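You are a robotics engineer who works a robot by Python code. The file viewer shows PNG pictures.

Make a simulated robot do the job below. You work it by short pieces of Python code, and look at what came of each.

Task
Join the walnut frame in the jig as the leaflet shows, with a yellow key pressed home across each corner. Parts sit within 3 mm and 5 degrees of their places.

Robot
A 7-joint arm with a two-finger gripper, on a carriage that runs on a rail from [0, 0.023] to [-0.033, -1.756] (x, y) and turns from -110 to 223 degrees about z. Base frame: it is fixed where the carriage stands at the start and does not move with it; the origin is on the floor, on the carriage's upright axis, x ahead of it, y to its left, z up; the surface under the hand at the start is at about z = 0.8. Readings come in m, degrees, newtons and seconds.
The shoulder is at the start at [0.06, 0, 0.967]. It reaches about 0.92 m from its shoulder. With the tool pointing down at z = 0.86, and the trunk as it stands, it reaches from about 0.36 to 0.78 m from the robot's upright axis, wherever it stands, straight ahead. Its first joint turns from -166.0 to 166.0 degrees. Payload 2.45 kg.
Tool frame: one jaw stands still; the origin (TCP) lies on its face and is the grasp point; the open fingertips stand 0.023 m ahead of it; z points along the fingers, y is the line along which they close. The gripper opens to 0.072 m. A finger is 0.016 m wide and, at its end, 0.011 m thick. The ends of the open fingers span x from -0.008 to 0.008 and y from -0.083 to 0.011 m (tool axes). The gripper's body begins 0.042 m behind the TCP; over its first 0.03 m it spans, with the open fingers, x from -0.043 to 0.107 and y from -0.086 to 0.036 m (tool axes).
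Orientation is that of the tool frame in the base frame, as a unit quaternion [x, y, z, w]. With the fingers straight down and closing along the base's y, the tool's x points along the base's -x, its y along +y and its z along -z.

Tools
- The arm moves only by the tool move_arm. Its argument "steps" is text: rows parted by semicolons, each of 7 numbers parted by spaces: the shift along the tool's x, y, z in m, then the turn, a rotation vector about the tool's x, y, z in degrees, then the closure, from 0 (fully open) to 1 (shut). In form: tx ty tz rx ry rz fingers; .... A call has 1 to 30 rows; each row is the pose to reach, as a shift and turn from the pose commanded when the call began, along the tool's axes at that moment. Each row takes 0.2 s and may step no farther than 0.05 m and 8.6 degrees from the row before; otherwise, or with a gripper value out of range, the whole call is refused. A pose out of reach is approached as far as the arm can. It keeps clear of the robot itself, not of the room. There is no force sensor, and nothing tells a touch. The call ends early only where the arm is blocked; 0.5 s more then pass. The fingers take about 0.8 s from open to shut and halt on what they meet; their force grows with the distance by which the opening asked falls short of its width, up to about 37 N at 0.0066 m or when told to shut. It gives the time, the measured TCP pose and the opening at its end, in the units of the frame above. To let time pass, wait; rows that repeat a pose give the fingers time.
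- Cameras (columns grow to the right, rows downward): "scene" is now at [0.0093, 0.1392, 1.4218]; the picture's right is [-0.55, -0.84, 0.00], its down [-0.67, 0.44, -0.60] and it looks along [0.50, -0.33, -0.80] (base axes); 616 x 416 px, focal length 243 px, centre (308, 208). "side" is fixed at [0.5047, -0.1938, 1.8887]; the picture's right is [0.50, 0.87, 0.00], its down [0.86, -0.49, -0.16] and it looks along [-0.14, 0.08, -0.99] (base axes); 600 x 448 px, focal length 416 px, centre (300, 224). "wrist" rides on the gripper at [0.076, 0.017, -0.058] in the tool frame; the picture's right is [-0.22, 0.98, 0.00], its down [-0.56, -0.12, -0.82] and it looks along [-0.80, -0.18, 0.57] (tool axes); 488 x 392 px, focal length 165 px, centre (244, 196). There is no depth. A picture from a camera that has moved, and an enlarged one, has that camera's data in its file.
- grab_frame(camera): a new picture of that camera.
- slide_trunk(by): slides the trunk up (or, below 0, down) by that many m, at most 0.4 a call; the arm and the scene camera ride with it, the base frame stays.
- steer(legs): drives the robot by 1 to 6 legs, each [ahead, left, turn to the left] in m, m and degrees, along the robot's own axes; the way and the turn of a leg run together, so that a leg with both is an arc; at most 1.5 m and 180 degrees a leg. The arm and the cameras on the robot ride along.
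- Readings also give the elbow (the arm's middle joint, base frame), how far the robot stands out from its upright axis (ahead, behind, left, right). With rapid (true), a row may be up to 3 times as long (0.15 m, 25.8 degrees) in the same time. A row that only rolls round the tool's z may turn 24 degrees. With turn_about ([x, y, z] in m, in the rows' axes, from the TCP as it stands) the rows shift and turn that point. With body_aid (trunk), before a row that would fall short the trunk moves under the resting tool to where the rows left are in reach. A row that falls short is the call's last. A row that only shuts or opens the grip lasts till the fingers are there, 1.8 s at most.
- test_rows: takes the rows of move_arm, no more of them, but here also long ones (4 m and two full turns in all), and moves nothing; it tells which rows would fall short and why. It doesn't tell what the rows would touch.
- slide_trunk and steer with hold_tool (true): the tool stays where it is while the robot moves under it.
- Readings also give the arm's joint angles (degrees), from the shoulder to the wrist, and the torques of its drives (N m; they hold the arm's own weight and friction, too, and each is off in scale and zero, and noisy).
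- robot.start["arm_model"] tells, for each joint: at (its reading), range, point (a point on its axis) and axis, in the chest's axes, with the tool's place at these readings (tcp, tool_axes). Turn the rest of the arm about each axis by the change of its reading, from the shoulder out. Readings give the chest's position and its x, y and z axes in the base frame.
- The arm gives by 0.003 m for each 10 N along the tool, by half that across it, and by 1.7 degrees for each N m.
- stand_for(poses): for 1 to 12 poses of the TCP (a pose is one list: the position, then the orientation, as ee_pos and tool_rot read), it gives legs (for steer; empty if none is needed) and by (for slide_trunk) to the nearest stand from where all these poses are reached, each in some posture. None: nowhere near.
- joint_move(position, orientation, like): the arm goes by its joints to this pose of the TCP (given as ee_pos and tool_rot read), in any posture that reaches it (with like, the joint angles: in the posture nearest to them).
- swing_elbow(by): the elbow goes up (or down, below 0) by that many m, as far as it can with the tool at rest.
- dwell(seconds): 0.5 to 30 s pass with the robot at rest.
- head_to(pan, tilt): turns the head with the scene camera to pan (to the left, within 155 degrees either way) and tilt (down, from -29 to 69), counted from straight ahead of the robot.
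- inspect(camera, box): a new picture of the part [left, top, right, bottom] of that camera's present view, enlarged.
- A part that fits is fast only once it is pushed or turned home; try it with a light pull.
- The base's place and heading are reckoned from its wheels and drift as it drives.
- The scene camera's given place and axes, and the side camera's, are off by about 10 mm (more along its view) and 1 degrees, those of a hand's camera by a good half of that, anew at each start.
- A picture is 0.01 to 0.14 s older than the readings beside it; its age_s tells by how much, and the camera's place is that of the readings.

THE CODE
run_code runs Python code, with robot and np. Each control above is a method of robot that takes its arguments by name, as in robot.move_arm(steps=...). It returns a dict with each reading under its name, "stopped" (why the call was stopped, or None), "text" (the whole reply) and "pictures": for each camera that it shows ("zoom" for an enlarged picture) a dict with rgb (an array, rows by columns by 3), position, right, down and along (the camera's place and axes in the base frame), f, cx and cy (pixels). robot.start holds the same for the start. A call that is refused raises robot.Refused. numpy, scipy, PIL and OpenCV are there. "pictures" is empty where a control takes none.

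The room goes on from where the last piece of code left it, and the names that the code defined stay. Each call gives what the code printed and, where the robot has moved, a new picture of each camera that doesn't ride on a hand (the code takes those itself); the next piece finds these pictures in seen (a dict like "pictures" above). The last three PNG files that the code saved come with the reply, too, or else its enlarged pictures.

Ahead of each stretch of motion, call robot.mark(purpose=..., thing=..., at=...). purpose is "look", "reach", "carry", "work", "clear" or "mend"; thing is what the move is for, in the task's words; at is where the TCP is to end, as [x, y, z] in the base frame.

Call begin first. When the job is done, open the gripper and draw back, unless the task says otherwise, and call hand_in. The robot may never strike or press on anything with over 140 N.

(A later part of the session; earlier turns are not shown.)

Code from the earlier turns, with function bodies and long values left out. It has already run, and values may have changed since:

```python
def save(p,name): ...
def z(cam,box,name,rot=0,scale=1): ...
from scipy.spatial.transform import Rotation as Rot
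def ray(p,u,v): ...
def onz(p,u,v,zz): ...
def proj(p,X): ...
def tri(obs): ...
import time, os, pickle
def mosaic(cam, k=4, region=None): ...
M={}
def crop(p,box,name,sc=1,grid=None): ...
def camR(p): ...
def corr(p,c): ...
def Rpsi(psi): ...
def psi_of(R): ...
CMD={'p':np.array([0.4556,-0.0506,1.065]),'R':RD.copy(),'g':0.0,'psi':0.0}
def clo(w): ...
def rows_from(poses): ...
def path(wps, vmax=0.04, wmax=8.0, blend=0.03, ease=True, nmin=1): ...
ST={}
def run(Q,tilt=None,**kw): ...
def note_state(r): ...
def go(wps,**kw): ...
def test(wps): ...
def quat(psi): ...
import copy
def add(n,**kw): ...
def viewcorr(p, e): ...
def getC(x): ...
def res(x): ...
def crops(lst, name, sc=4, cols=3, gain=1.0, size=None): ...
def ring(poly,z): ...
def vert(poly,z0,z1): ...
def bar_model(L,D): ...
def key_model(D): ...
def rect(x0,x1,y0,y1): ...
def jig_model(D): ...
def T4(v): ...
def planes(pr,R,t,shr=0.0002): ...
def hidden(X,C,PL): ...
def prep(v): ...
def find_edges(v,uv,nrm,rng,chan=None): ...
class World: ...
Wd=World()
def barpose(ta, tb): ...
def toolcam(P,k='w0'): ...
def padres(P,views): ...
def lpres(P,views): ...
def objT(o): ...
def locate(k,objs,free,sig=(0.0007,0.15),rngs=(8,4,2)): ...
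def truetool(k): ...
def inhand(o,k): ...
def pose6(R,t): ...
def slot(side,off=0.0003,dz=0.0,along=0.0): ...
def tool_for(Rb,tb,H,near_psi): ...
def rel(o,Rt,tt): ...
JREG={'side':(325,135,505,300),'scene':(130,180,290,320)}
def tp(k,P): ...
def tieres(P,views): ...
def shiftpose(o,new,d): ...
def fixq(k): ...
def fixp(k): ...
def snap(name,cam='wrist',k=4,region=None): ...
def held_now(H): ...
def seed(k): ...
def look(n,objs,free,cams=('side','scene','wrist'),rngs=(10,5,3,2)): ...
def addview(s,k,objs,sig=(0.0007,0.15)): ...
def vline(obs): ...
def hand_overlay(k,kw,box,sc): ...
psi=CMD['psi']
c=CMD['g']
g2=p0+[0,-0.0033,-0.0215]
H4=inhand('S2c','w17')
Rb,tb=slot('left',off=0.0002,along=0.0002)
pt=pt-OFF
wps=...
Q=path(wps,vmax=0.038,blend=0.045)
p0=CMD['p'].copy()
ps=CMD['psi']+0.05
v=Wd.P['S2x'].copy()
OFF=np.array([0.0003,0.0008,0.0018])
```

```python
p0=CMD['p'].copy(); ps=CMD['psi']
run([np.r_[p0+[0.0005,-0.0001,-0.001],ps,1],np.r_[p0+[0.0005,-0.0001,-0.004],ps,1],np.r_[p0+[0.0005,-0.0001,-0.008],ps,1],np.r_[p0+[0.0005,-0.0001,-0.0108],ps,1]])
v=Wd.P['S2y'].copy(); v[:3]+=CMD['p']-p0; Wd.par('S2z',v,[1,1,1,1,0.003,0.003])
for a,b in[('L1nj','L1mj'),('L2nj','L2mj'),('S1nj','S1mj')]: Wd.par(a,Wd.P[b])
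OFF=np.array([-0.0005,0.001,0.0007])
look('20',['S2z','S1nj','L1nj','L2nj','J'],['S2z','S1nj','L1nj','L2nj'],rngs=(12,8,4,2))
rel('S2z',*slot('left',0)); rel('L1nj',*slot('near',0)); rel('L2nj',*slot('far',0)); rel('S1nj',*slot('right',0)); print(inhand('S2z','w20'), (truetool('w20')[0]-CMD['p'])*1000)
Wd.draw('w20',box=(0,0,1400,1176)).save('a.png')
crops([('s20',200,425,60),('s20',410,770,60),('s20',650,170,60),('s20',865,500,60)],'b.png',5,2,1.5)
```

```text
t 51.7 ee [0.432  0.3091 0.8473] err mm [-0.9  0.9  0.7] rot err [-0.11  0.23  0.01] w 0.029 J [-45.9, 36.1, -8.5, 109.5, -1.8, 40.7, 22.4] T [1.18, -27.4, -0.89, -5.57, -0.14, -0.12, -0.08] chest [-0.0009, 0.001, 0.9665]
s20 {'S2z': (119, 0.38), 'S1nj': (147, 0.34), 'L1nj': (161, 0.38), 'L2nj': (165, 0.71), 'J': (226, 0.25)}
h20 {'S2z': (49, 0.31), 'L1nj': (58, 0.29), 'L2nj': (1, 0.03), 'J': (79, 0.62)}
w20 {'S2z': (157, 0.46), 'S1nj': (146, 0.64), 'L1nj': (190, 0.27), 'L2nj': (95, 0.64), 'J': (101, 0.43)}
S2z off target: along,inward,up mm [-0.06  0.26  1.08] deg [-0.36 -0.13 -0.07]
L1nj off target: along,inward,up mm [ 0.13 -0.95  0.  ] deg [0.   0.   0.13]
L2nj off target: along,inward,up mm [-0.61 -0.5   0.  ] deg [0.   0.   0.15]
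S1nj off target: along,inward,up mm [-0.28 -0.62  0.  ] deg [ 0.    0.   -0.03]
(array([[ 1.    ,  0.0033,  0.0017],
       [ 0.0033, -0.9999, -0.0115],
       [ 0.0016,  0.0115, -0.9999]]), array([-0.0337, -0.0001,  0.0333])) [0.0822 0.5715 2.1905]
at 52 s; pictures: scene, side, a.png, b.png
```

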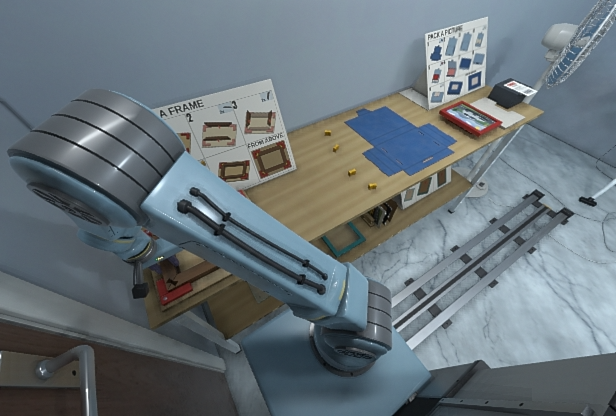

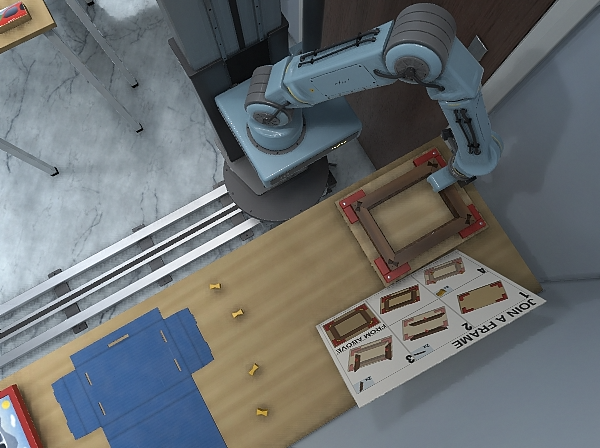

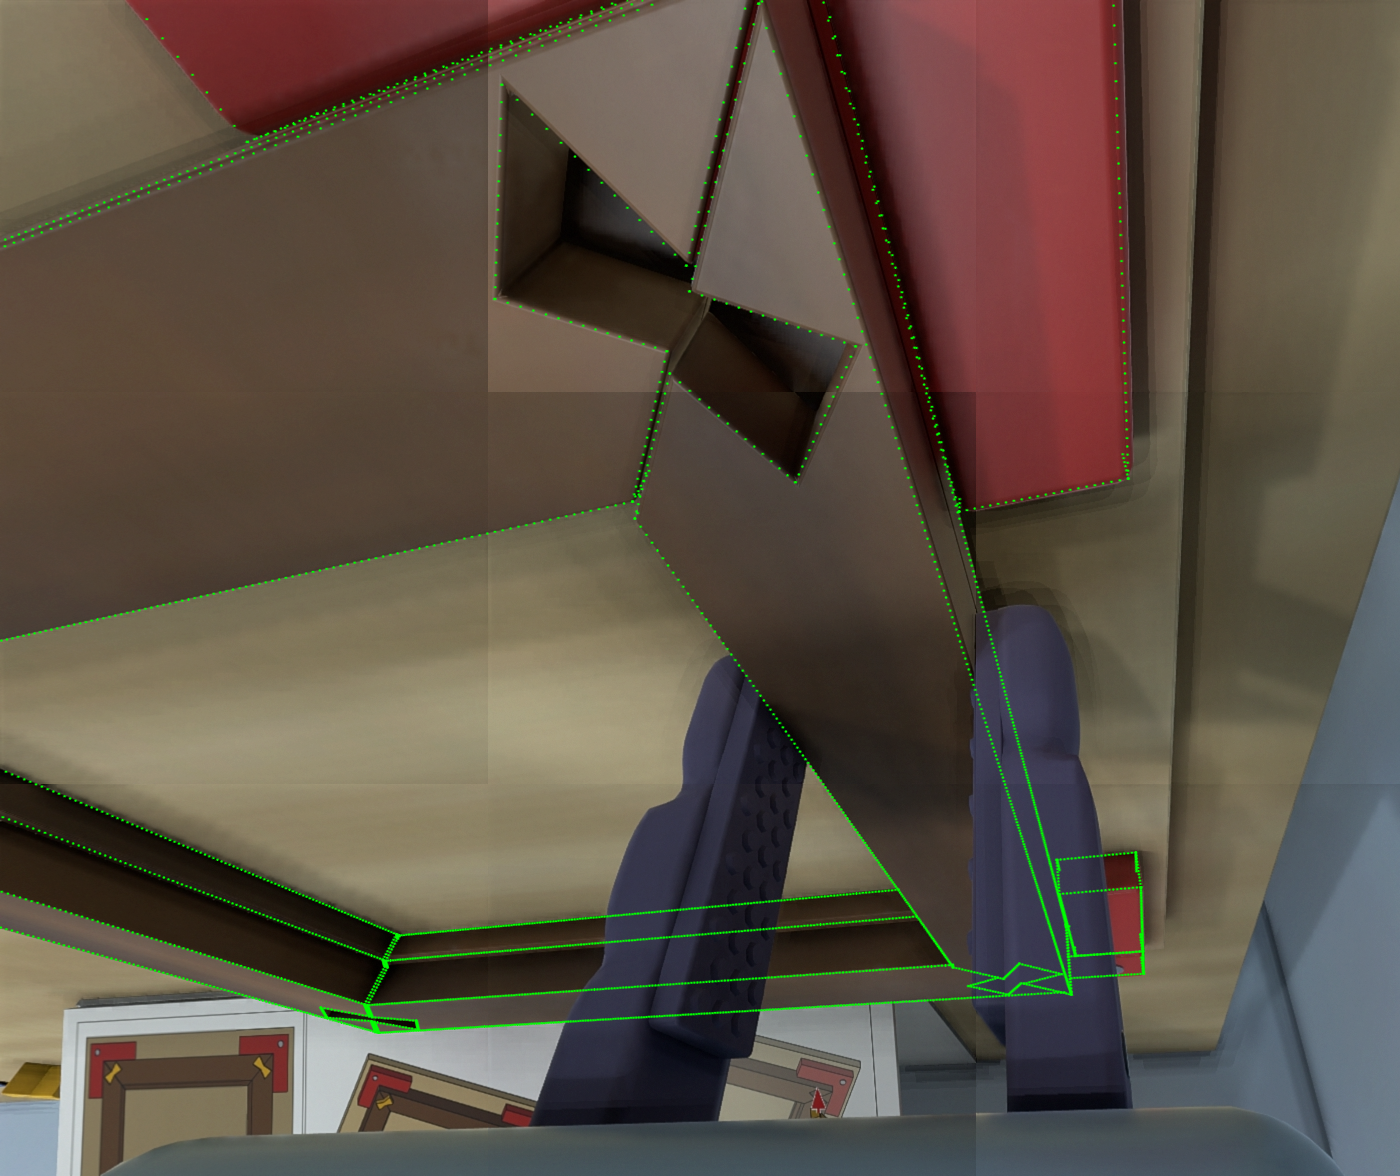

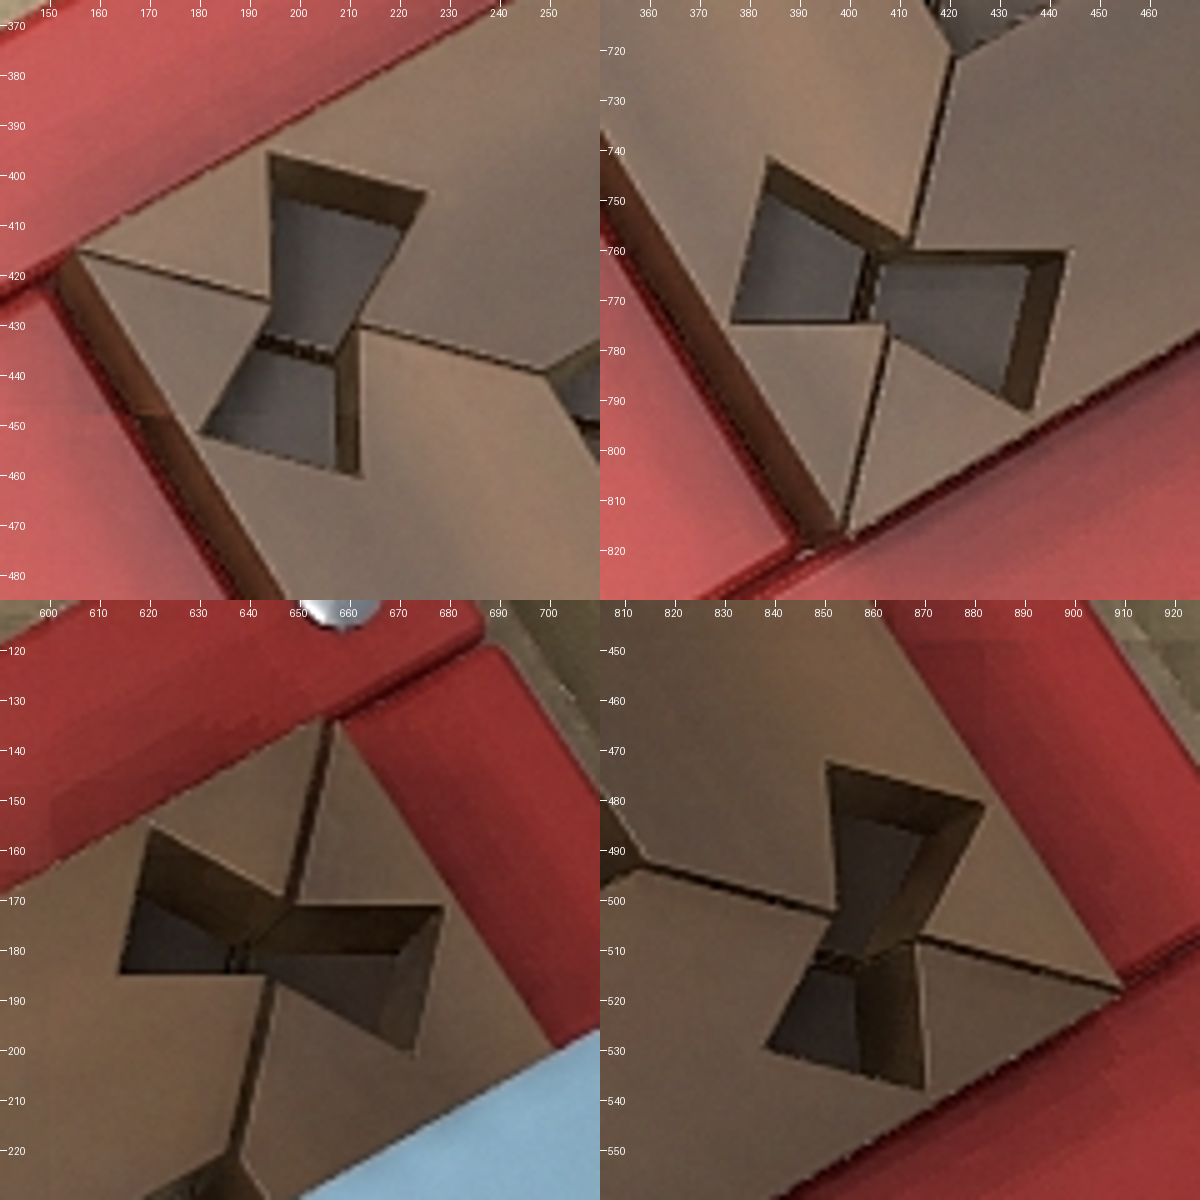

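```python
p0=CMD['p'].copy(); ps=CMD['psi']; p1=p0+[-0.0003,0.0012,-0.0013]
run([np.r_[p0+[-0.0003,0.0012,-0.0003],ps,1],np.r_[p1,ps,1],np.r_[p1,ps,1]])
robot.mark(purpose='clear',thing='second short walnut bar',at=(p1+[0,0.003,0.025]).tolist())
c=clo(0.040)
run([np.r_[p1,ps,c],np.r_[p1+[0,0.002,0.003],ps,c],np.r_[p1+[0,0.003,0.014],ps,c],np.r_[p1+[0,0.003,0.025],ps,c]])
Wd.par('S2oj',[*(Wd.P['S2z'][:2]+[-0.0003,0.0005]),Wd.P['S2z'][3]])
for a,b in[('L1oj','L1nj'),('L2oj','L2nj'),('S1oj','S1nj')]: Wd.par(a,Wd.P[b])
FR=['L1oj','L2oj','S1oj','S2oj']
look('21',FR+['J'],FR,rngs=(14,8,4,2))
def corners(FR):
    L1,L2,S1,S2=FR; out={}; d=Wd.P['bar'][4]; s=2**-.5
    def pk(o,end):
        R,t=Wd.pose(o); h=Wd.P['len'][0 if o[0]=='L' else 1]/2
        return t+R@np.array([end*(h-d*s),d*s,Wd.P['bar'][2]]),R@np.array([-end*s,s,0])
    for nm,a,b in[('near-right',(L1,1),(S1,-1)),('far-right',(S1,1),(L2,-1)),('far-left',(L2,1),(S2,-1)),('near-left',(S2,1),(L1,-1))]:
        pa,ma=pk(*a); pb,mb=pk(*b); m=(ma+mb)/np.linalg.norm(ma+mb); n=np.array([m[1],-m[0],0])
        out[nm]=((pa+pb)/2,m,n,(pb-pa)@n,(pb-pa)@m)
        print(nm,np.round((pa+pb)/2,4),'gap %.2f shear %.2f'%((pb-pa)@n*1000,(pb-pa)@m*1000),'axis %.1f'%np.degrees(np.arctan2(n[1],n[0])))
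    return out
for o,sd in zip(FR,['near','far','right','left']): rel(o,*slot(sd,0))
CN=corners(FR)
Wd.draw('w21',box=(0,0,1400,1176)).save('a.png')
crops([('s21',200,425,60),('s21',410,770,60),('s21',650,170,60),('s21',865,500,60)],'b.png',5,2,1.5)
```

```text
t 52.5 ee [0.4324 0.3088 0.8455] err mm [-0.2 -0.6  0.2] rot err [-0.11  0.23  0.01] w 0.029 J [-46.0, 36.3, -8.5, 109.5, -1.7, 40.6, 22.6] T [1.44, -24.76, -1.15, -5.49, -0.22, -0.18, -0.11] chest [-0.001, 0.0009, 0.9666]
t 54.0 ee [0.4321 0.3126 0.8696] err mm [-0.5  0.2 -0.7] rot err [0.   0.11 0.01] w 0.0398 J [-46.7, 34.0, -9.1, 108.5, -3.4, 44.4, 22.3] T [0.25, -26.87, -1.14, -6.18, -0.3, 0.05, -0.08] chest [-0.0009, 0.001, 0.9665]
s21 {'L1oj': (162, 0.51), 'L2oj': (165, 0.67), 'S1oj': (147, 0.35), 'S2oj': (135, 0.77), 'J': (226, 0.25)}
h21 {'L1oj': (59, 0.5), 'S2oj': (61, 0.46), 'J': (75, 0.24)}
w21 {'L1oj': (218, 0.29), 'L2oj': (95, 0.67), 'S1oj': (143, 0.38), 'S2oj': (155, 0.6), 'J': (109, 0.15)}
L1oj off target: along,inward,up mm [ 0.38 -1.    0.  ] deg [0.  0.  0.2]
L2oj off target: along,inward,up mm [-0.83 -0.64  0.  ] deg [0.   0.   0.07]
S1oj off target: along,inward,up mm [-0.33 -0.6   0.  ] deg [ 0.    0.   -0.05]
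S2oj off target: along,inward,up mm [0.64 0.28 0.  ] deg [0.   0.   0.18]
near-right [0.3774 0.0668 0.8359] gap 0.34 shear 0.06 axis -46.0
far-right [0.5459 0.0632 0.8359] gap 0.65 shear -0.91 axis 43.9
far-left [0.55   0.291  0.8359] gap 1.35 shear 0.18 axis 134.0
near-left [0.3812 0.2943 0.8359] gap 0.42 shear -0.73 axis -135.9
at 54 s; pictures: scene, side, a.png, b.png
```

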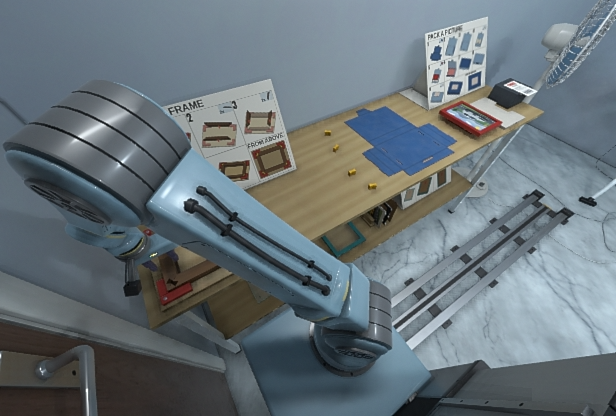

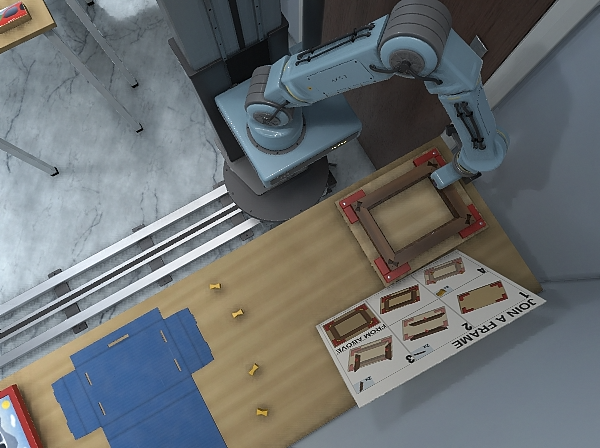

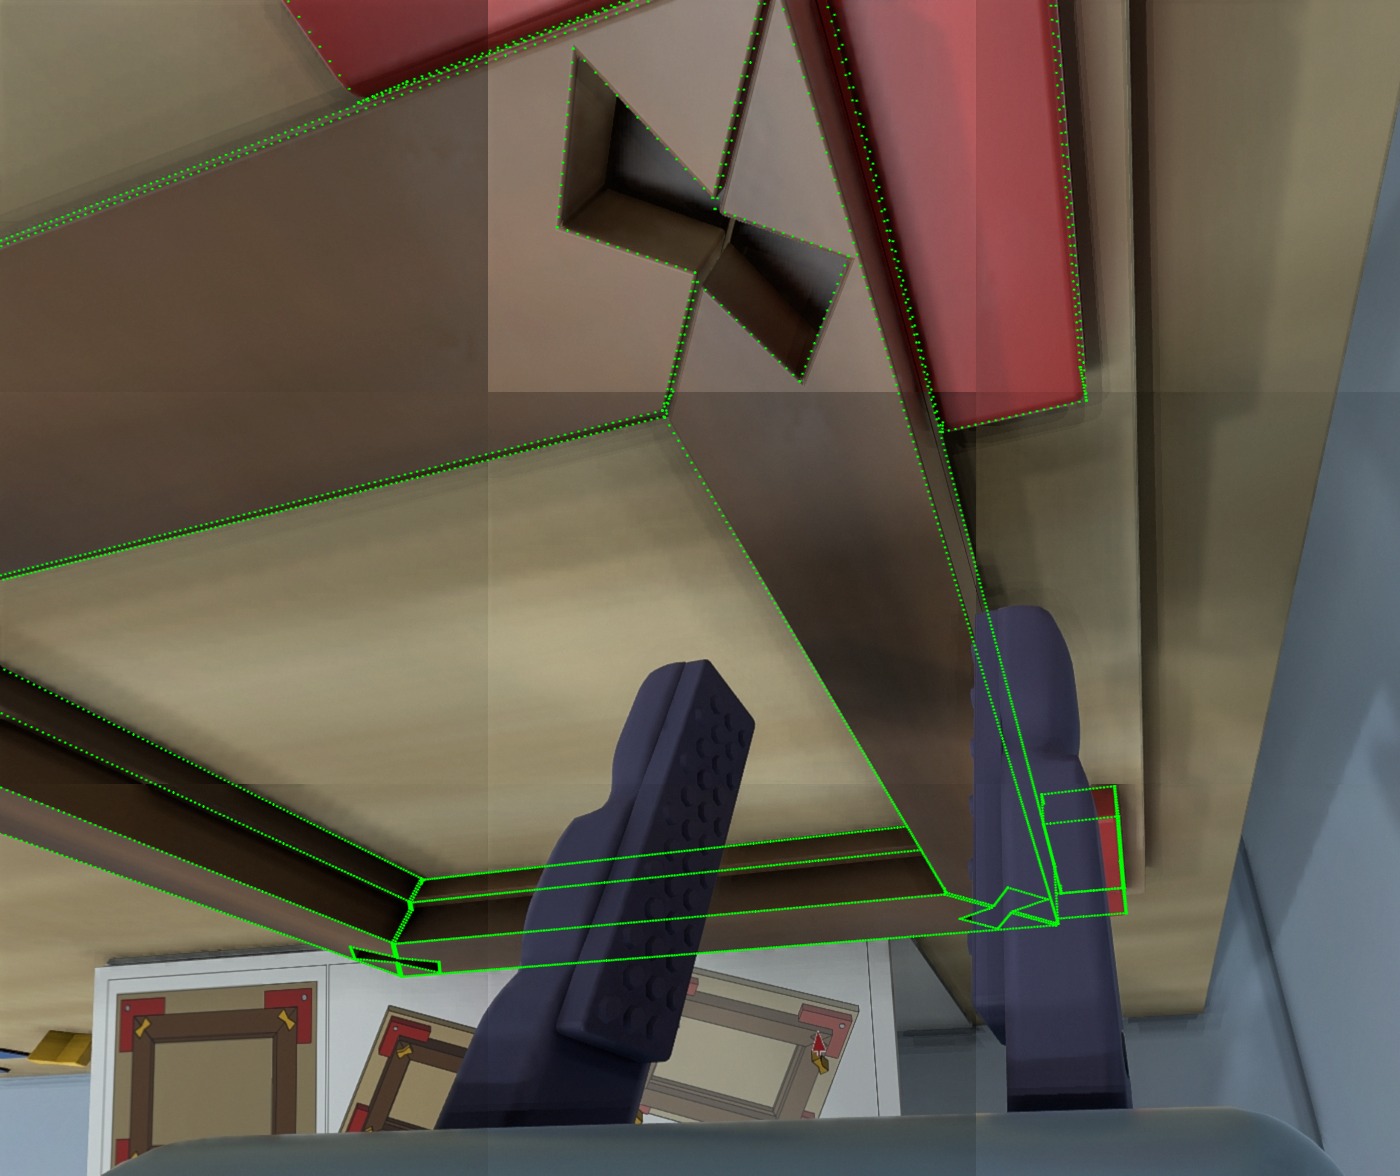

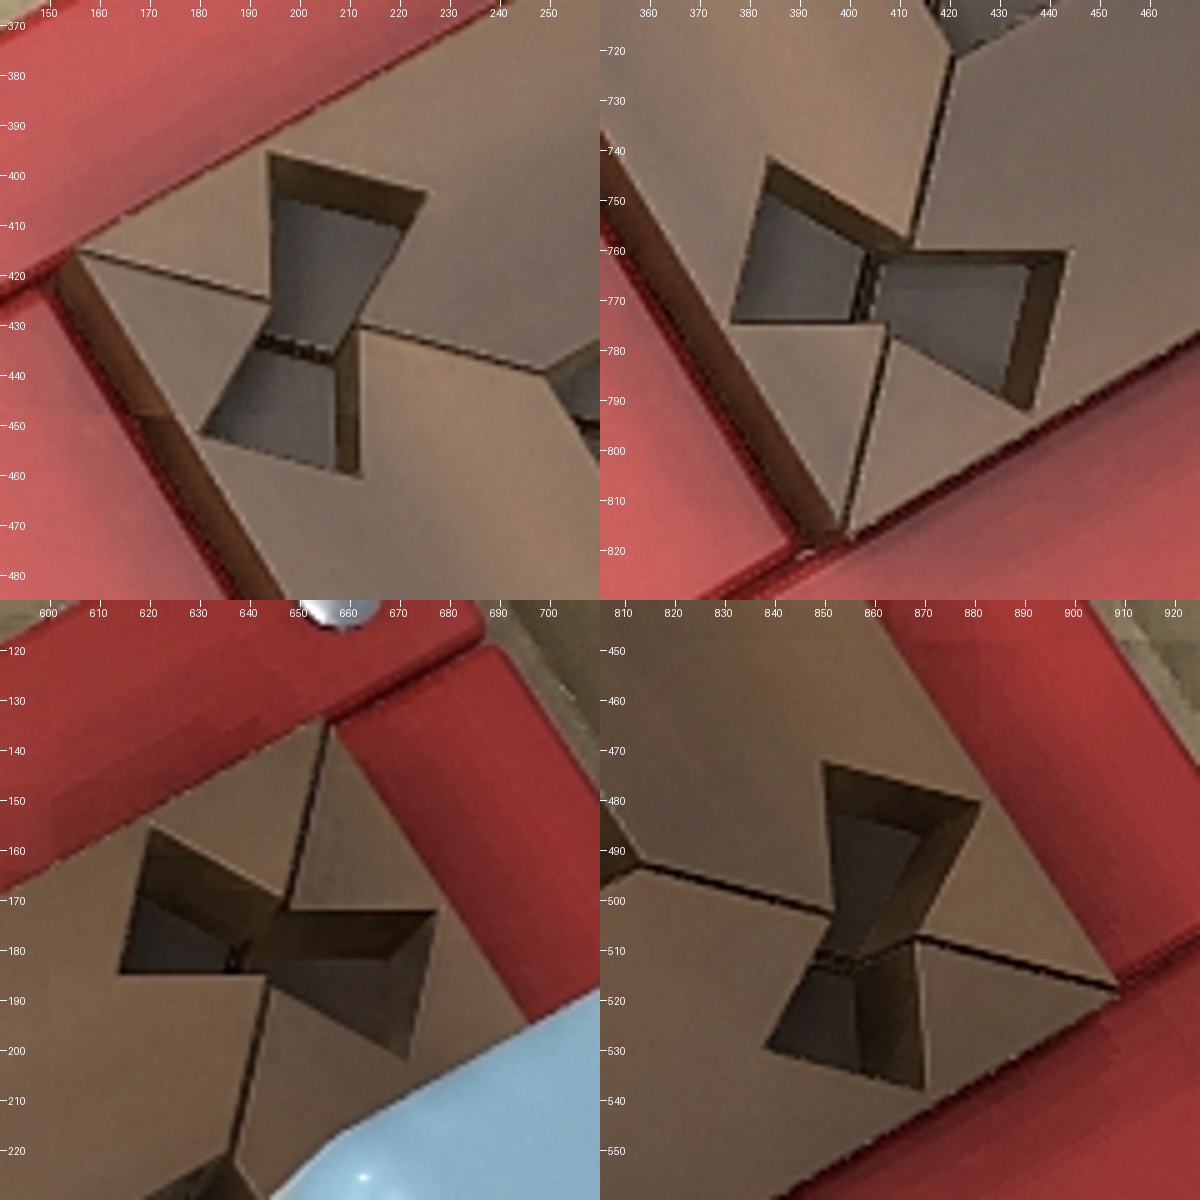

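```python
use=['s0','s2','h0','h2','w0','w1','w2','s3','h3','w3','w4','s8','h8','w8','s12','h12','w12','s16','h16','w16','w17','s17','s21','h21','w21','s18','w18']
Wd.views['s8']=Wd.views['h8']=Wd.views['w8']=['L1j','L2','S1','S2','J']
Wd.extra=[padres,lpres]
for k in use:
    if k[0]=='w' and k!='w3': Wd.prior['e_'+k]=(np.zeros(6),np.array([0.0007]*3+[np.radians(0.12)]*3))
objs=sorted({o for k in use for o in Wd.views[k]}); print(objs)
Pbak=copy.deepcopy(Wd.P)
t0=time.time(); Wd.refine(['side','scene','wrist','zt','len','bar','key','jigd','pad','lp']+objs,use,rngs=(3,2)); print(time.time()-t0)
Wd.show(['side','scene','wrist','zt','len','bar','key','jigd','pad','J','K1','K2','K3','K4']); print(toolcam(Wd.P)['position'],padres(Wd.P,None))
for k in use:
    if k[0]=='w' and 'cmd' in M[k]:
        p,Rr=truetool(k); print(k,M[k]['cmd'][0],np.round((p-M[k]['cmd'][0])*1000,1),np.round(Rot.from_matrix(Rr@M[k]['cmd'][1].T).as_rotvec(degrees=True),2),np.round(Wd.P['e_'+k]*1000,1))
CN=corners(FR)
```

```text
['J', 'K1', 'K2', 'K3', 'K4', 'L1', 'L1b', 'L1j', 'L1kj', 'L1oj', 'L2', 'L2j', 'L2kj', 'L2oj', 'S1', 'S1j', 'S1oj', 'S2', 'S2c', 'S2oj', 'S2x']
s0 {'L1': (188, 0.42), 'L2': (112, 0.55), 'S1': (170, 0.32), 'S2': (179, 0.67), 'J': (211, 0.23), 'K1': (31, 0.36), 'K2': (29, 0.26), 'K3': (28, 0.36), 'K4': (31, 0.23)}
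s2 {'L1': (154, 0.44), 'L2': (174, 0.41), 'S1': (175, 0.41), 'S2': (179, 0.68), 'J': (282, 0.22), 'K1': (31, 0.35), 'K2': (29, 0.28), 'K3': (28, 0.34), 'K4': (31, 0.23)}
h0 {'L1': (73, 0.2), 'L2': (91, 0.27), 'S1': (114, 0.25), 'S2': (90, 0.11), 'J': (261, 0.37)}
h2 {'L1': (84, 0.22), 'L2': (95, 0.21), 'S1': (115, 0.23), 'S2': (93, 0.13), 'J': (263, 0.34), 'K2': (4, 0.8), 'K3': (5, 0.22), 'K4': (28, 0.29)}
w0 {'L1': (25, 1.04), 'L2': (184, 0.67), 'S1': (171, 0.37), 'S2': (100, 0.13), 'J': (121, 0.35), 'K1': (27, 0.42), 'K2': (40, 0.23), 'K3': (18, 0.34), 'K4': (8, 0.23)}
w1 {'L1': (159, 1.12), 'L2': (121, 0.32), 'S1': (116, 0.31), 'S2': (173, 0.35), 'J': (118, 0.53)}
w2 {'L1': (116, 0.45), 'L2': (158, 0.24), 'S1': (124, 0.18), 'S2': (3, 1.53), 'J': (57, 0.51)}
s3 {'L1b': (144, 0.38), 'L2': (169, 0.4), 'S1': (175, 0.41), 'S2': (179, 0.68), 'J': (283, 0.23), 'K1': (31, 0.36), 'K2': (29, 0.26), 'K3': (28, 0.35), 'K4': (31, 0.23)}
h3 {'L1b': (90, 0.13), 'L2': (90, 0.17), 'S1': (115, 0.23), 'S2': (93, 0.11), 'J': (262, 0.37), 'K3': (11, 0.27), 'K4': (28, 0.24)}
w3 {'L1b': (171, 0.3), 'L2': (138, 0.28), 'S1': (127, 0.29), 'J': (51, 0.32)}
w4 {'L1b': (75, 0.48), 'L2': (113, 0.25), 'S1': (80, 0.24), 'J': (42, 0.31)}
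s8 {'L1j': (175, 0.22), 'L2': (134, 0.46), 'S1': (175, 0.42), 'J': (261, 0.2)}
h8 {'L1j': (120, 0.18), 'L2': (31, 0.25), 'S1': (64, 0.26), 'J': (255, 0.34)}
w8 {'L1j': (46, 0.6), 'L2': (77, 0.29), 'S1': (166, 0.25), 'J': (105, 0.46)}
s12 {'L1j': (90, 0.21), 'L2j': (177, 0.46), 'S1': (59, 0.51), 'J': (201, 0.25), 'K2': (7, 0.6)}
h12 {'L1j': (119, 0.17), 'L2j': (177, 0.29), 'S1': (11, 0.29), 'J': (227, 0.26)}
w12 {'S1': (118, 0.46), 'S2': (73, 0.24), 'K1': (20, 0.35), 'K2': (24, 0.31), 'K3': (25, 0.41), 'K4': (36, 0.43)}
s16 {'L1kj': (163, 0.19), 'L2kj': (164, 0.54), 'S1j': (148, 0.26), 'S2': (65, 0.59), 'J': (253, 0.28), 'K2': (7, 0.64), 'K3': (27, 0.25), 'K4': (31, 0.18)}
h16 {'L1kj': (119, 0.19), 'L2kj': (166, 0.33), 'S1j': (131, 0.22), 'J': (212, 0.25)}
w16 {'S2': (161, 0.23), 'K3': (91, 0.76), 'K4': (55, 0.45)}
w17 {'S2c': (168, 0.25), 'K3': (102, 0.63), 'K4': (63, 0.46)}
s17 {'S2c': (56, 0.65)}
s21 {'L1oj': (162, 0.27), 'L2oj': (165, 0.58), 'S1oj': (147, 0.23), 'S2oj': (139, 0.7), 'J': (226, 0.32)}
h21 {'L1oj': (59, 0.32), 'S2oj': (62, 0.67), 'J': (74, 0.23)}
w21 {'L1oj': (217, 0.39), 'L2oj': (95, 0.64), 'S1oj': (143, 0.34), 'S2oj': (154, 0.51), 'J': (119, 0.15)}
s18 {'S2x': (148, 0.38), 'S1j': (148, 0.26), 'L1kj': (163, 0.18), 'L2kj': (164, 0.55), 'J': (229, 0.29)}
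w18 {'S2x': (163, 0.31), 'S1j': (145, 0.24), 'L1kj': (234, 0.38), 'L2kj': (89, 0.7), 'J': (71, 0.23)}
53.07393217086792
side [ 2.68 -2.89 -3.05 16.29  6.3  16.5 ] +- [0.54 0.62 1.18 0.5  0.47 0.95]
scene [-1.11 -9.46  2.13  8.58  1.25 -1.64] +- [0.74 0.63 1.03 0.87 1.03 1.12]
wrist [-1.14 -1.57 11.35 -0.34 -2.34 -4.57] +- [0.17 0.35 0.45 0.68 1.04 0.84]
zt [801.23] +- [0.52]
len [258.92 199.05] +- [0.26 0.2 ]
bar [29.66 35.31 21.53  8.73 21.45  3.68  7.25 12.8 ] +- [0.03 0.04 0.05 0.06 0.03 0.02 0.02 0.02]
key [12.29  6.18  2.95 19.19] +- [0.03 0.02 0.04 0.07]
jigd [100.87 130.83  20.84  50.37  45.16  10.66   0.43 128.   159.    12.25] +- [0.1  0.13 0.04 0.06 0.06 0.07 0.03 3.   3.   0.08]
pad [ 0.68  7.44 21.92  0.  ] +- [0.15 0.1  0.39 0.01]
J [464.88 180.9  -20.86] +- [0.37 0.34 0.96]
K1 [ 363.72 -355.24 1131.52] +- [0.38 0.38 5.36]
K2 [ 452.76 -339.14 1481.67] +- [0.36 0.35 5.19]
K3 [ 591.21 -371.97 1975.36] +- [0.39 0.39 1.91]
K4 [ 687.62 -403.23  891.89] +- [0.46 0.45 5.19]
[ 0.0679  0.0147 -0.0506] [-0.6529  0.3964 -0.628  -0.7827  0.3359 -0.0267  0.5129 -1.0046 -1.0791  0.5678 -1.0249 -0.6577 -1.4058 -0.9177]
w1 [ 0.378 -0.135  0.985] [ 0.4  0.7 -1.5] [ 0.19 -0.17  0.01] [ 1.   0.   0.9  1.5 -1.3  0.6]
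w2 [ 0.327 -0.188  0.905] [ 0.3  1.3 -0.1] [-0.2   0.11  0.07] [-0.4  1.  -0.5 -1.4  1.2 -1.3]
w3 [ 0.3324 -0.192   0.8349] [0.2 1.9 8.9] [-0.46 -1.56  0.03] [ 0.6  0.4  0.  -1.4  7.1 -0.3]
w4 [ 0.3505 -0.1337  0.8549] [0.4 1.6 0.1] [ 0.02  0.06 -0.04] [ 0.6  0.4  0.6 -0.6 -0.5  0.4]
w8 [ 0.401  -0.1495  0.8554] [-0.5  0.4  0.8] [0.21 0.16 0.14] [ 0.2 -0.   0.   0.3  0.9  0.9]
w12 [ 0.5184 -0.105   0.8551] [-0.1  2.1 -0.7] [ 0.    0.08 -0.01] [ 3.3  0.   0.7  1.  -0.4 -0.1]
w16 [ 0.6079 -0.2269  0.8557] [0.7 1.5 1.1] [ 0.09  0.2  -0.01] [0.6 0.6 0.7 0.7 0.1 0.4]
w17 [ 0.6079 -0.2302  0.8342] [-0.1  1.  -0.1] [ 0.04  0.07 -0.1 ] [ 0.6  0.3  0.1 -1.2 -1.8  0.1]
w21 [0.4326 0.3124 0.8703] [ 0.7  1.4 -1. ] [-0.08 -0.05  0.  ] [ 1.9  1.3 -0.6 -1.1 -3.2  0.4]
w18 [0.4324 0.3148 0.8619] [0.8 2.9 1.2] [-0.06  0.08  0.05] [ 2.8  1.1  0.6 -0.9  0.   1.5]
near-right [0.3775 0.068  0.835 ] gap 0.32 shear 0.28 axis -46.2
far-right [0.5469 0.0643 0.835 ] gap 0.56 shear -0.90 axis 43.8
far-left [0.5516 0.2931 0.835 ] gap 1.13 shear -0.02 axis 134.0
near-left [0.3822 0.2964 0.835 ] gap 0.41 shear -0.73 axis -136.0
at 54 s; pictures: none, as the robot has not moved
```

```python
OFF=np.array([0.0002,0.0015,0.0002])
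def keygrasp(o,near_psi,gap,depth=0.0047):
    R,t=Wd.pose(o); l,_,_,H=Wd.P['key']; ps=np.degrees(Wd.P[o][2])-90; ps+=180*np.round((near_psi-ps)/180)
    Rr=Rpsi(ps); return t+Rr[:,1]*(l+gap)+[0,0,H-depth+0.0226],ps
g,psi=keygrasp('K2',0,0.003); g=g-OFF; print(g,psi); c=clo(0.034)
robot.mark(purpose='reach',thing='first yellow key',at=g.tolist())
p0=CMD['p'].copy()
go([(p0+[0.002,-0.03,0.025],CMD['psi'],CMD['g']),((0.45,0.0,0.90),-3,c),(g+[0,0.01,0.05],psi,c),(g+[0,0,0.026],psi,c),(g+[0,0,0.014],psi,c)],blend=0.05,vmax=0.045)
def keyrel(o,k):
    R,t=inhand(o,k); top=t+R@np.array([0,0,Wd.P['key'][3]]); ax=R[:,0]*np.sign(R[1,0])
    print(o,'top centre in tool mm',np.round(top*1000,2),'yaw',round(np.degrees(np.arctan2(-ax[0],ax[1])),2),'up axis',np.round(R[:,2],3)); return top,ax
Wd.par('K2a',Wd.P['K2']); JREG['side']=(200,270,300,345)
look('22',['K2a','K1','K3','K4'],['K2a'],cams=('side','wrist'),rngs=(14,8,4,2))
keyrel('K2a','w22'); print((truetool('w22')[0]-CMD['p'])*1000); Wd.show(['K2a','K2'])
Wd.draw('w22',box=(0,0,1500,1176)).save('a.png')
```

```text
[ 0.4539 -0.3254  0.8381] -5.106805875856068
t 57.9 ee [ 0.4526 -0.3244  0.8527] err mm [-1.3  1.   0.6] rot err [-0.11  0.12  0.06] w 0.0345 J [31.1, 38.3, -11.9, 103.8, -0.3, 45.4, -56.3] T [0.99, -28.51, -1.41, -6.68, -0.2, -0.31, -0.08] chest [-0.001, 0.001, 0.9661]
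s22 {'K1': (10, 0.33)}
w22 {'K2a': (92, 0.39), 'K3': (21, 0.48), 'K4': (23, 0.4)}
K2a top centre in tool mm [ -0.81 -15.6   31.61] yaw -1.43 up axis [ 0.003  0.002 -1.   ]
[-0.5841  1.6263 -0.0579]
K2a [ 452.72 -339.34 1510.87] +- [0.48 0.35 4.66]
K2 [ 452.76 -339.14 1481.67] +- [0.]
at 58 s; pictures: scene, side, a.png
```

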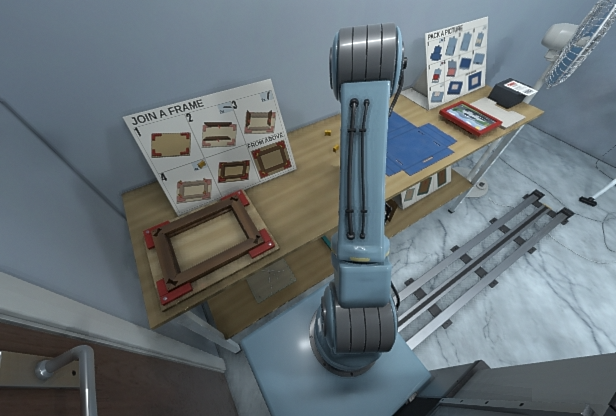

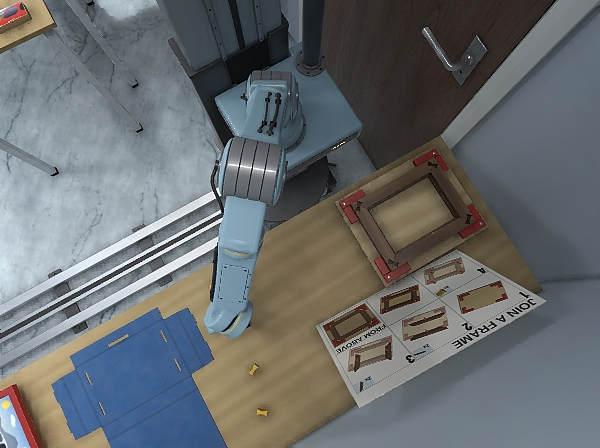

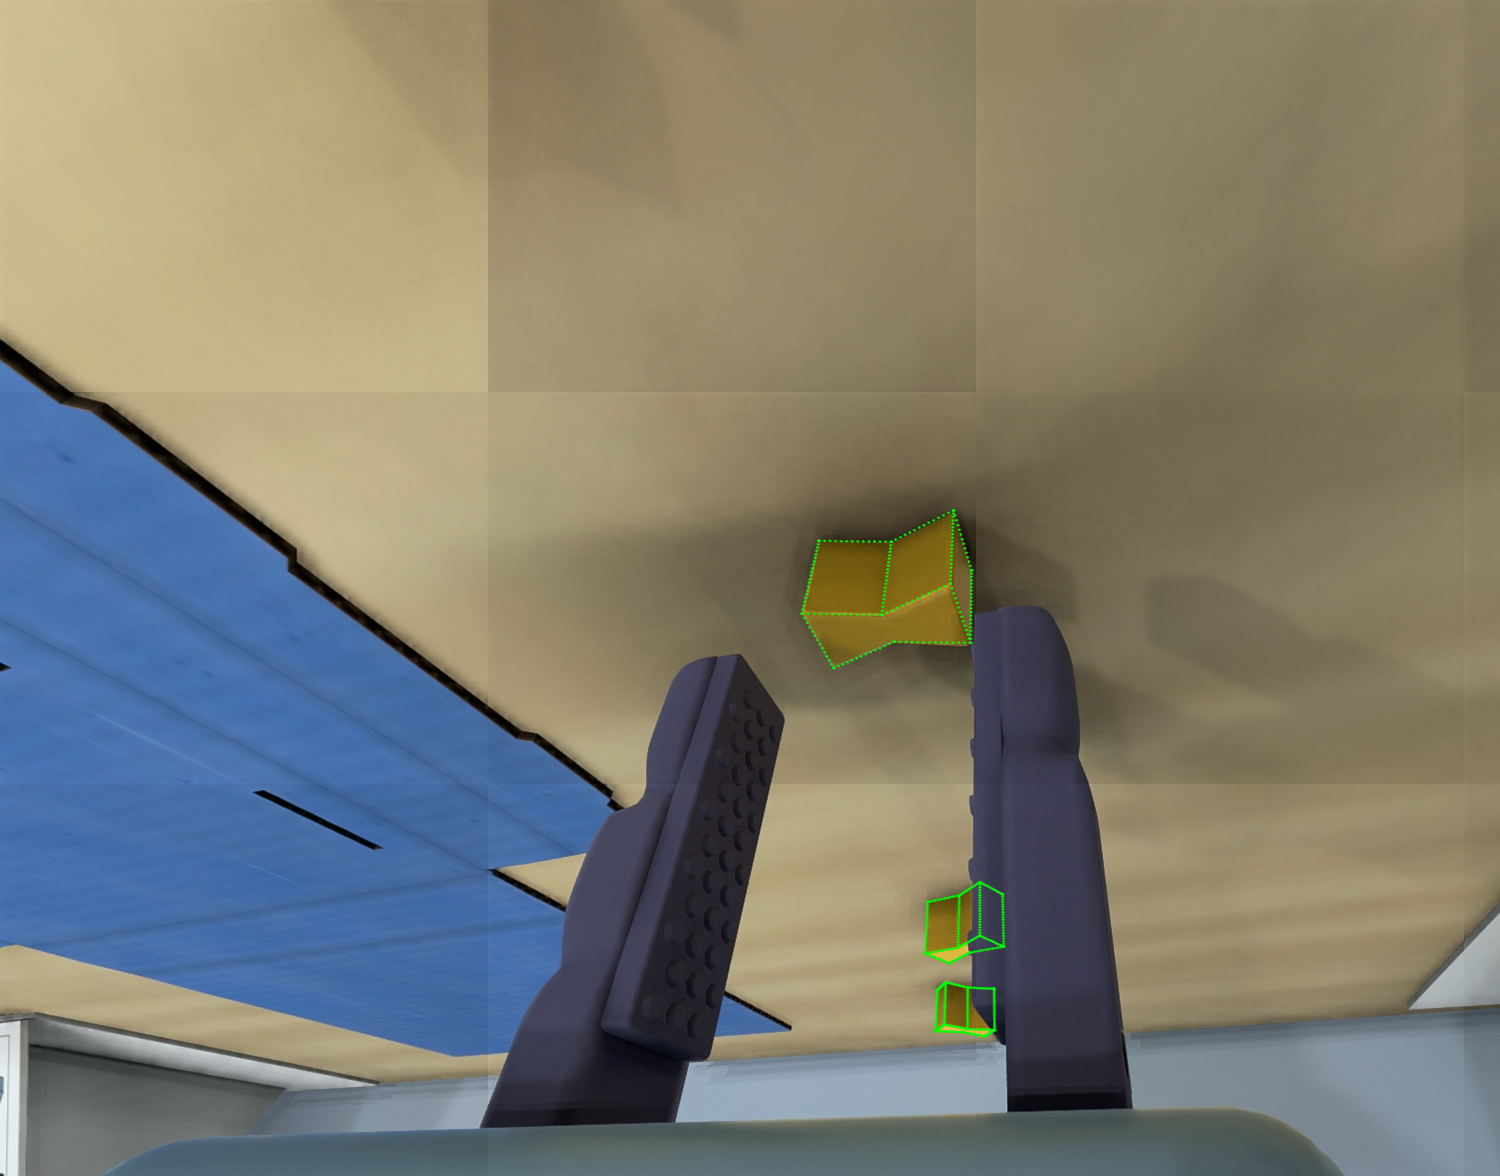

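```python
def grab_key(o,k,want=(0,-0.0130,0.0180),dyaw=0.0):
    top,ax=keyrel(o,k); Rr=CMD['R']; d=Rr@(top-np.array(want)); p0=CMD['p'].copy(); c=CMD['g']; ps=CMD['psi']+dyaw
    robot.mark(purpose='reach',thing='yellow key',at=(p0+d).tolist())
    run([np.r_[p0+d*[0.3,0.3,0.45],ps,c],np.r_[p0+d*[0.6,0.6,0.85],ps,c],np.r_[p0+d,ps,c],np.r_[p0+d,ps,c],np.r_[p0+d,ps,1],np.r_[p0+d,ps,1]])
grab_key('K2a','w22',dyaw=0.8)
def snapc(name):   # sharp picture of the middle of the wrist view
    return snap(name,'wrist',6,(122,32,366,228))
snap('w23'); Wd.addview('w23',['K2h_','K3','K4'])
Hk=(np.array([[0,1,0],[1,0,0],[0,0,-1.]]),np.array([0,-0.0122,0.018+Wd.P['key'][3]]))
p,Rr=truetool('w23'); Wd.par('K2h_',pose6(Rr@Hk[0],p+Rr@Hk[1]),[1,1,1,1,0.02,0.02])
Wd.extra=[]; Wd.refine(['K2h_'],['w23'],(12,6,3,2)); keyrel('K2h_','w23'); Wd.show(['K2h_'])
Wd.draw('w23',box=(650,450,1150,850),sc=3).save('a.png')
```

```text
K2a top centre in tool mm [ -0.81 -15.6   31.61] yaw -1.43 up axis [ 0.003  0.002 -1.   ]
t 59.6 ee [ 0.4533 -0.3293  0.839 ] err mm [-1.2 -1.2  0.5] rot err [ 0.    0.11 -0.16] w 0.0236 J [31.8, 39.9, -11.3, 103.6, 0.4, 43.7, -56.7] T [0.98, -28.69, -1.52, -6.35, -0.21, -0.2, -0.08] chest [-0.0009, 0.001, 0.9661]
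w23 {'K2h_': (84, 0.45), 'K3': (20, 0.39), 'K4': (27, 0.41)}
K2h_ top centre in tool mm [  0.38 -11.72  17.73] yaw 0.55 up axis [ 0.026  0.003 -1.   ]
K2h_ [ 452.56 -339.26  801.91 1484.51  -23.2     3.43] +- [0.64 0.39 0.45 6.91 6.42 6.65]
at 60 s; pictures: scene, side, a.png
```

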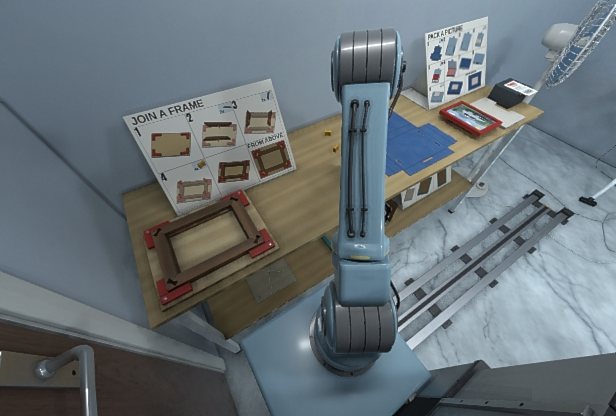

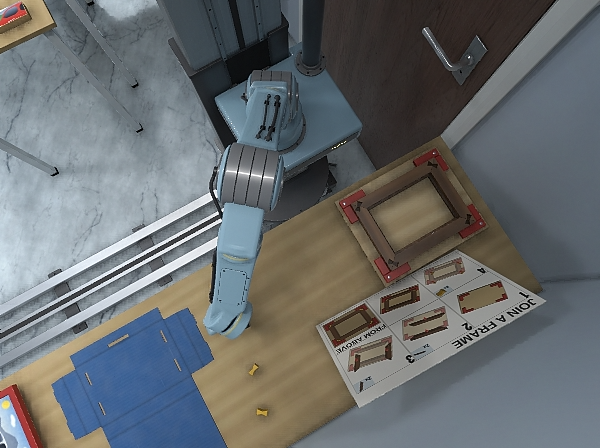

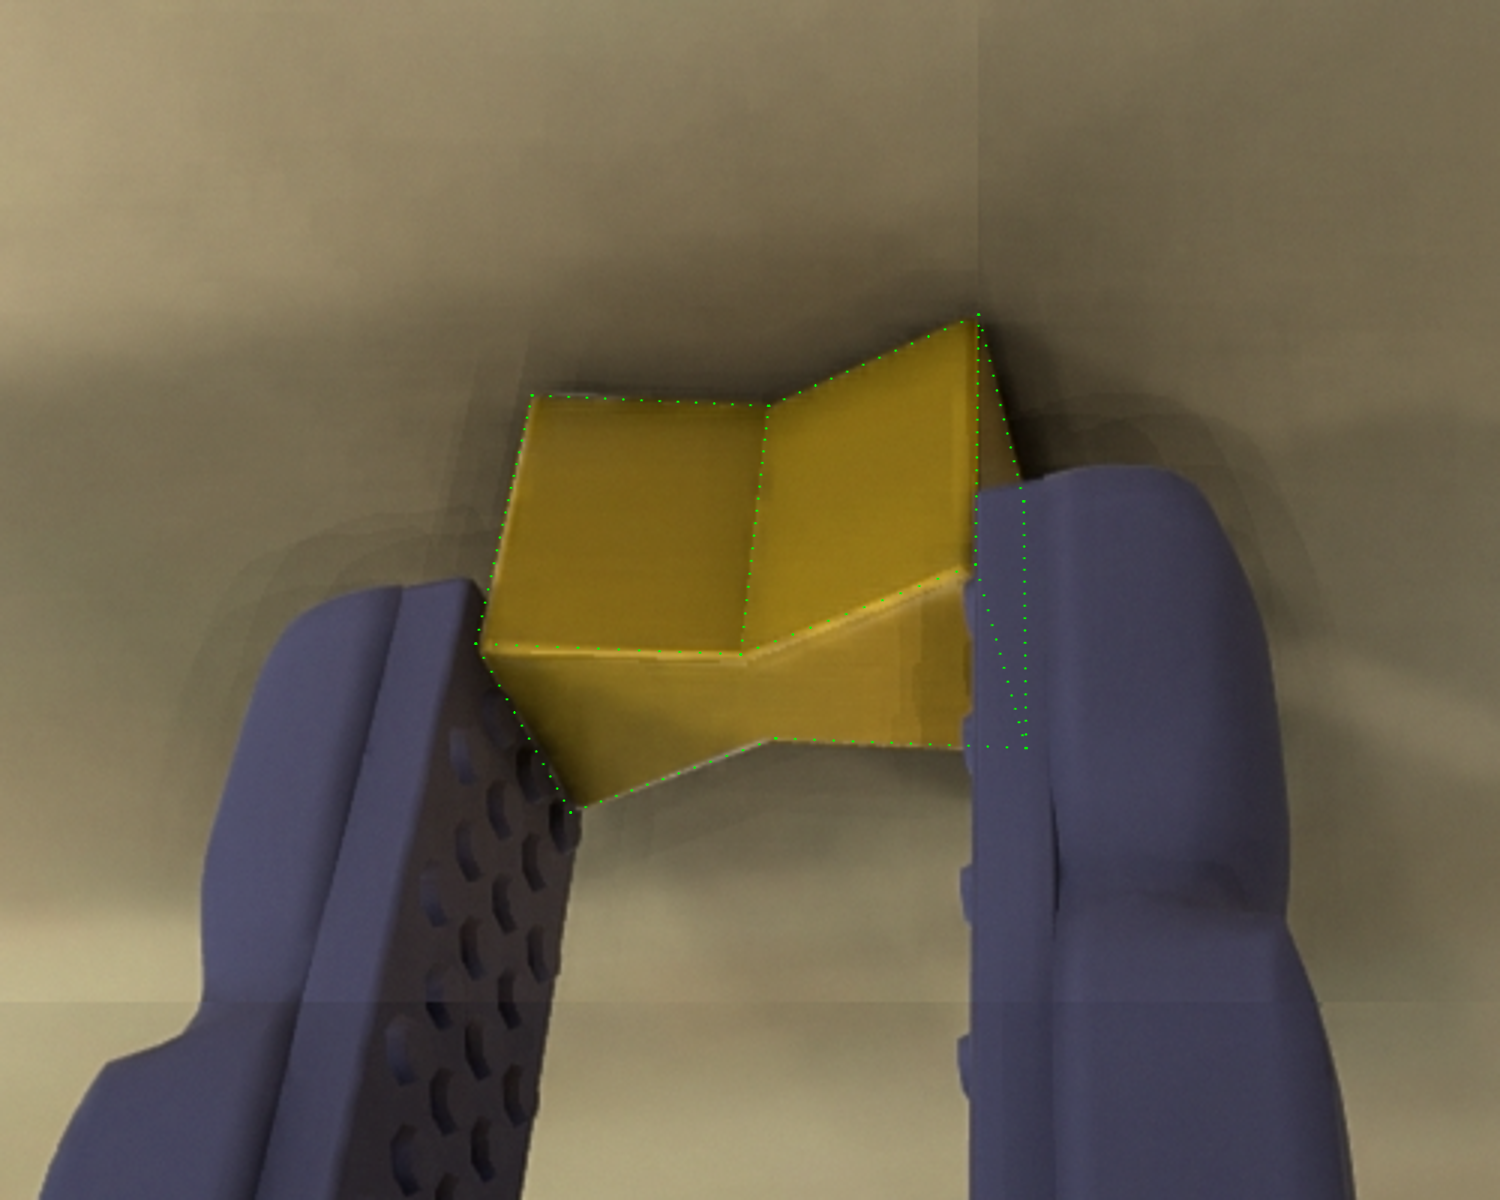

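```python
_match=World.match
def match(s,k,rng=4,step=9,minG=2.0):
    _match(s,k,rng,step,minG); c=s.cam(k)
    for o,m in s.S[k].items():
        if o[0]!='K' or not len(m['idx']): continue
        pr,E,w=s.model(o,s.P); R,t=s.pose(o,s.P,k); PL=[planes(p,R,t,-1e-6) for p in pr]
        E=E[m['idx']]; X=(E[:,0]+m['t'][:,None]*(E[:,1]-E[:,0]))@R.T+t; uv=proj(c,X); hit=[]
        for sg in(1,-1):
            q=uv+sg*0.8*m['n']; far=np.array([c['position']+3*ray(c,*a) for a in q]); hit.append(hidden(far,c['position'],PL))
        sil=hit[0]!=hit[1]; m['w']=np.where(sil,np.maximum(m['w'],0.8*(m['w']>0.3)),0.15*m['w'])
World.match=match
Wd.par('K2b',[Wd.P['K2h_'][0],Wd.P['K2h_'][1],Wd.P['K2h_'][3]]); Wd.views['w23']=['K2b','K3','K4']
Wd.views['w22']=['K2','K3','K4']
kv=['s0','s2','h2','w0','w12','w16','w17','w22','w23']
Wd.refine(['key','K1','K2','K3','K4','K2b'],kv,(3,2,2)); Wd.show(['key','K1','K2','K2b','K3','K4'])
keyrel('K2b','w23')
Wd.par('K2h_',pose6(*Wd.pose('K2b')),[1,1,1,1,0.03,0.03]); Wd.views['w23']=['K2h_','K3','K4']; Wd.refine(['K2h_'],['w23'],(3,2)); keyrel('K2h_','w23')
Wd.draw('w23',['K2b'],box=(650,450,1150,850),sc=3).save('a.png')
```

```text
s0 {'L1': (188, 0.42), 'L2': (112, 0.54), 'S1': (170, 0.31), 'S2': (179, 0.67), 'J': (210, 0.23), 'K1': (32, 0.37), 'K2': (29, 0.25), 'K3': (28, 0.32), 'K4': (31, 0.19)}
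s2 {'L1': (154, 0.44), 'L2': (174, 0.42), 'S1': (175, 0.41), 'S2': (179, 0.68), 'J': (281, 0.22), 'K1': (32, 0.36), 'K2': (29, 0.26), 'K3': (28, 0.32), 'K4': (31, 0.18)}
h2 {'L1': (84, 0.23), 'L2': (95, 0.21), 'S1': (115, 0.23), 'S2': (93, 0.12), 'J': (262, 0.35), 'K2': (4, 0.44), 'K3': (5, 0.32), 'K4': (27, 0.27)}
w0 {'L1': (24, 0.94), 'L2': (184, 0.66), 'S1': (171, 0.36), 'S2': (100, 0.12), 'J': (121, 0.32), 'K1': (27, 0.42), 'K2': (41, 0.36), 'K3': (18, 0.37), 'K4': (8, 0.19)}
w12 {'S1': (117, 0.34), 'S2': (70, 0.19), 'K1': (20, 0.46), 'K2': (24, 0.33), 'K3': (25, 0.12), 'K4': (36, 0.38)}
w16 {'S2': (161, 0.24), 'K3': (92, 0.5), 'K4': (55, 0.43)}
w17 {'S2c': (168, 0.29), 'K3': (101, 0.39), 'K4': (63, 0.43)}
w22 {'K2': (95, 0.31), 'K3': (22, 0.42), 'K4': (23, 0.32)}
w23 {'K2b': (84, 0.33), 'K3': (21, 0.46), 'K4': (27, 0.31)}
key [12.27  6.21  2.85 19.4 ] +- [0.03 0.02 0.05 0.05]
K1 [ 363.79 -355.14 1131.83] +- [0.08 0.1  6.57]
K2 [ 452.81 -339.05 1483.19] +- [0.06 0.1  4.12]
K2b [ 452.85 -339.49 1478.42] +- [0.51 0.37 6.91]
K3 [ 591.2  -371.91 1972.29] +- [0.05 0.08 1.66]
K4 [ 687.58 -403.24  887.94] +- [0.07 0.08 7.89]
K2b top centre in tool mm [ -0.15 -11.86  17.9 ] yaw 0.92 up axis [ 0.002 -0.001 -1.   ]
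w23 {'K2h_': (84, 0.26), 'K3': (21, 0.51), 'K4': (27, 0.31)}
K2h_ top centre in tool mm [  0.13 -11.73  17.63] yaw 0.75 up axis [ 0.009  0.    -1.   ]
at 60 s; pictures: a.png
```

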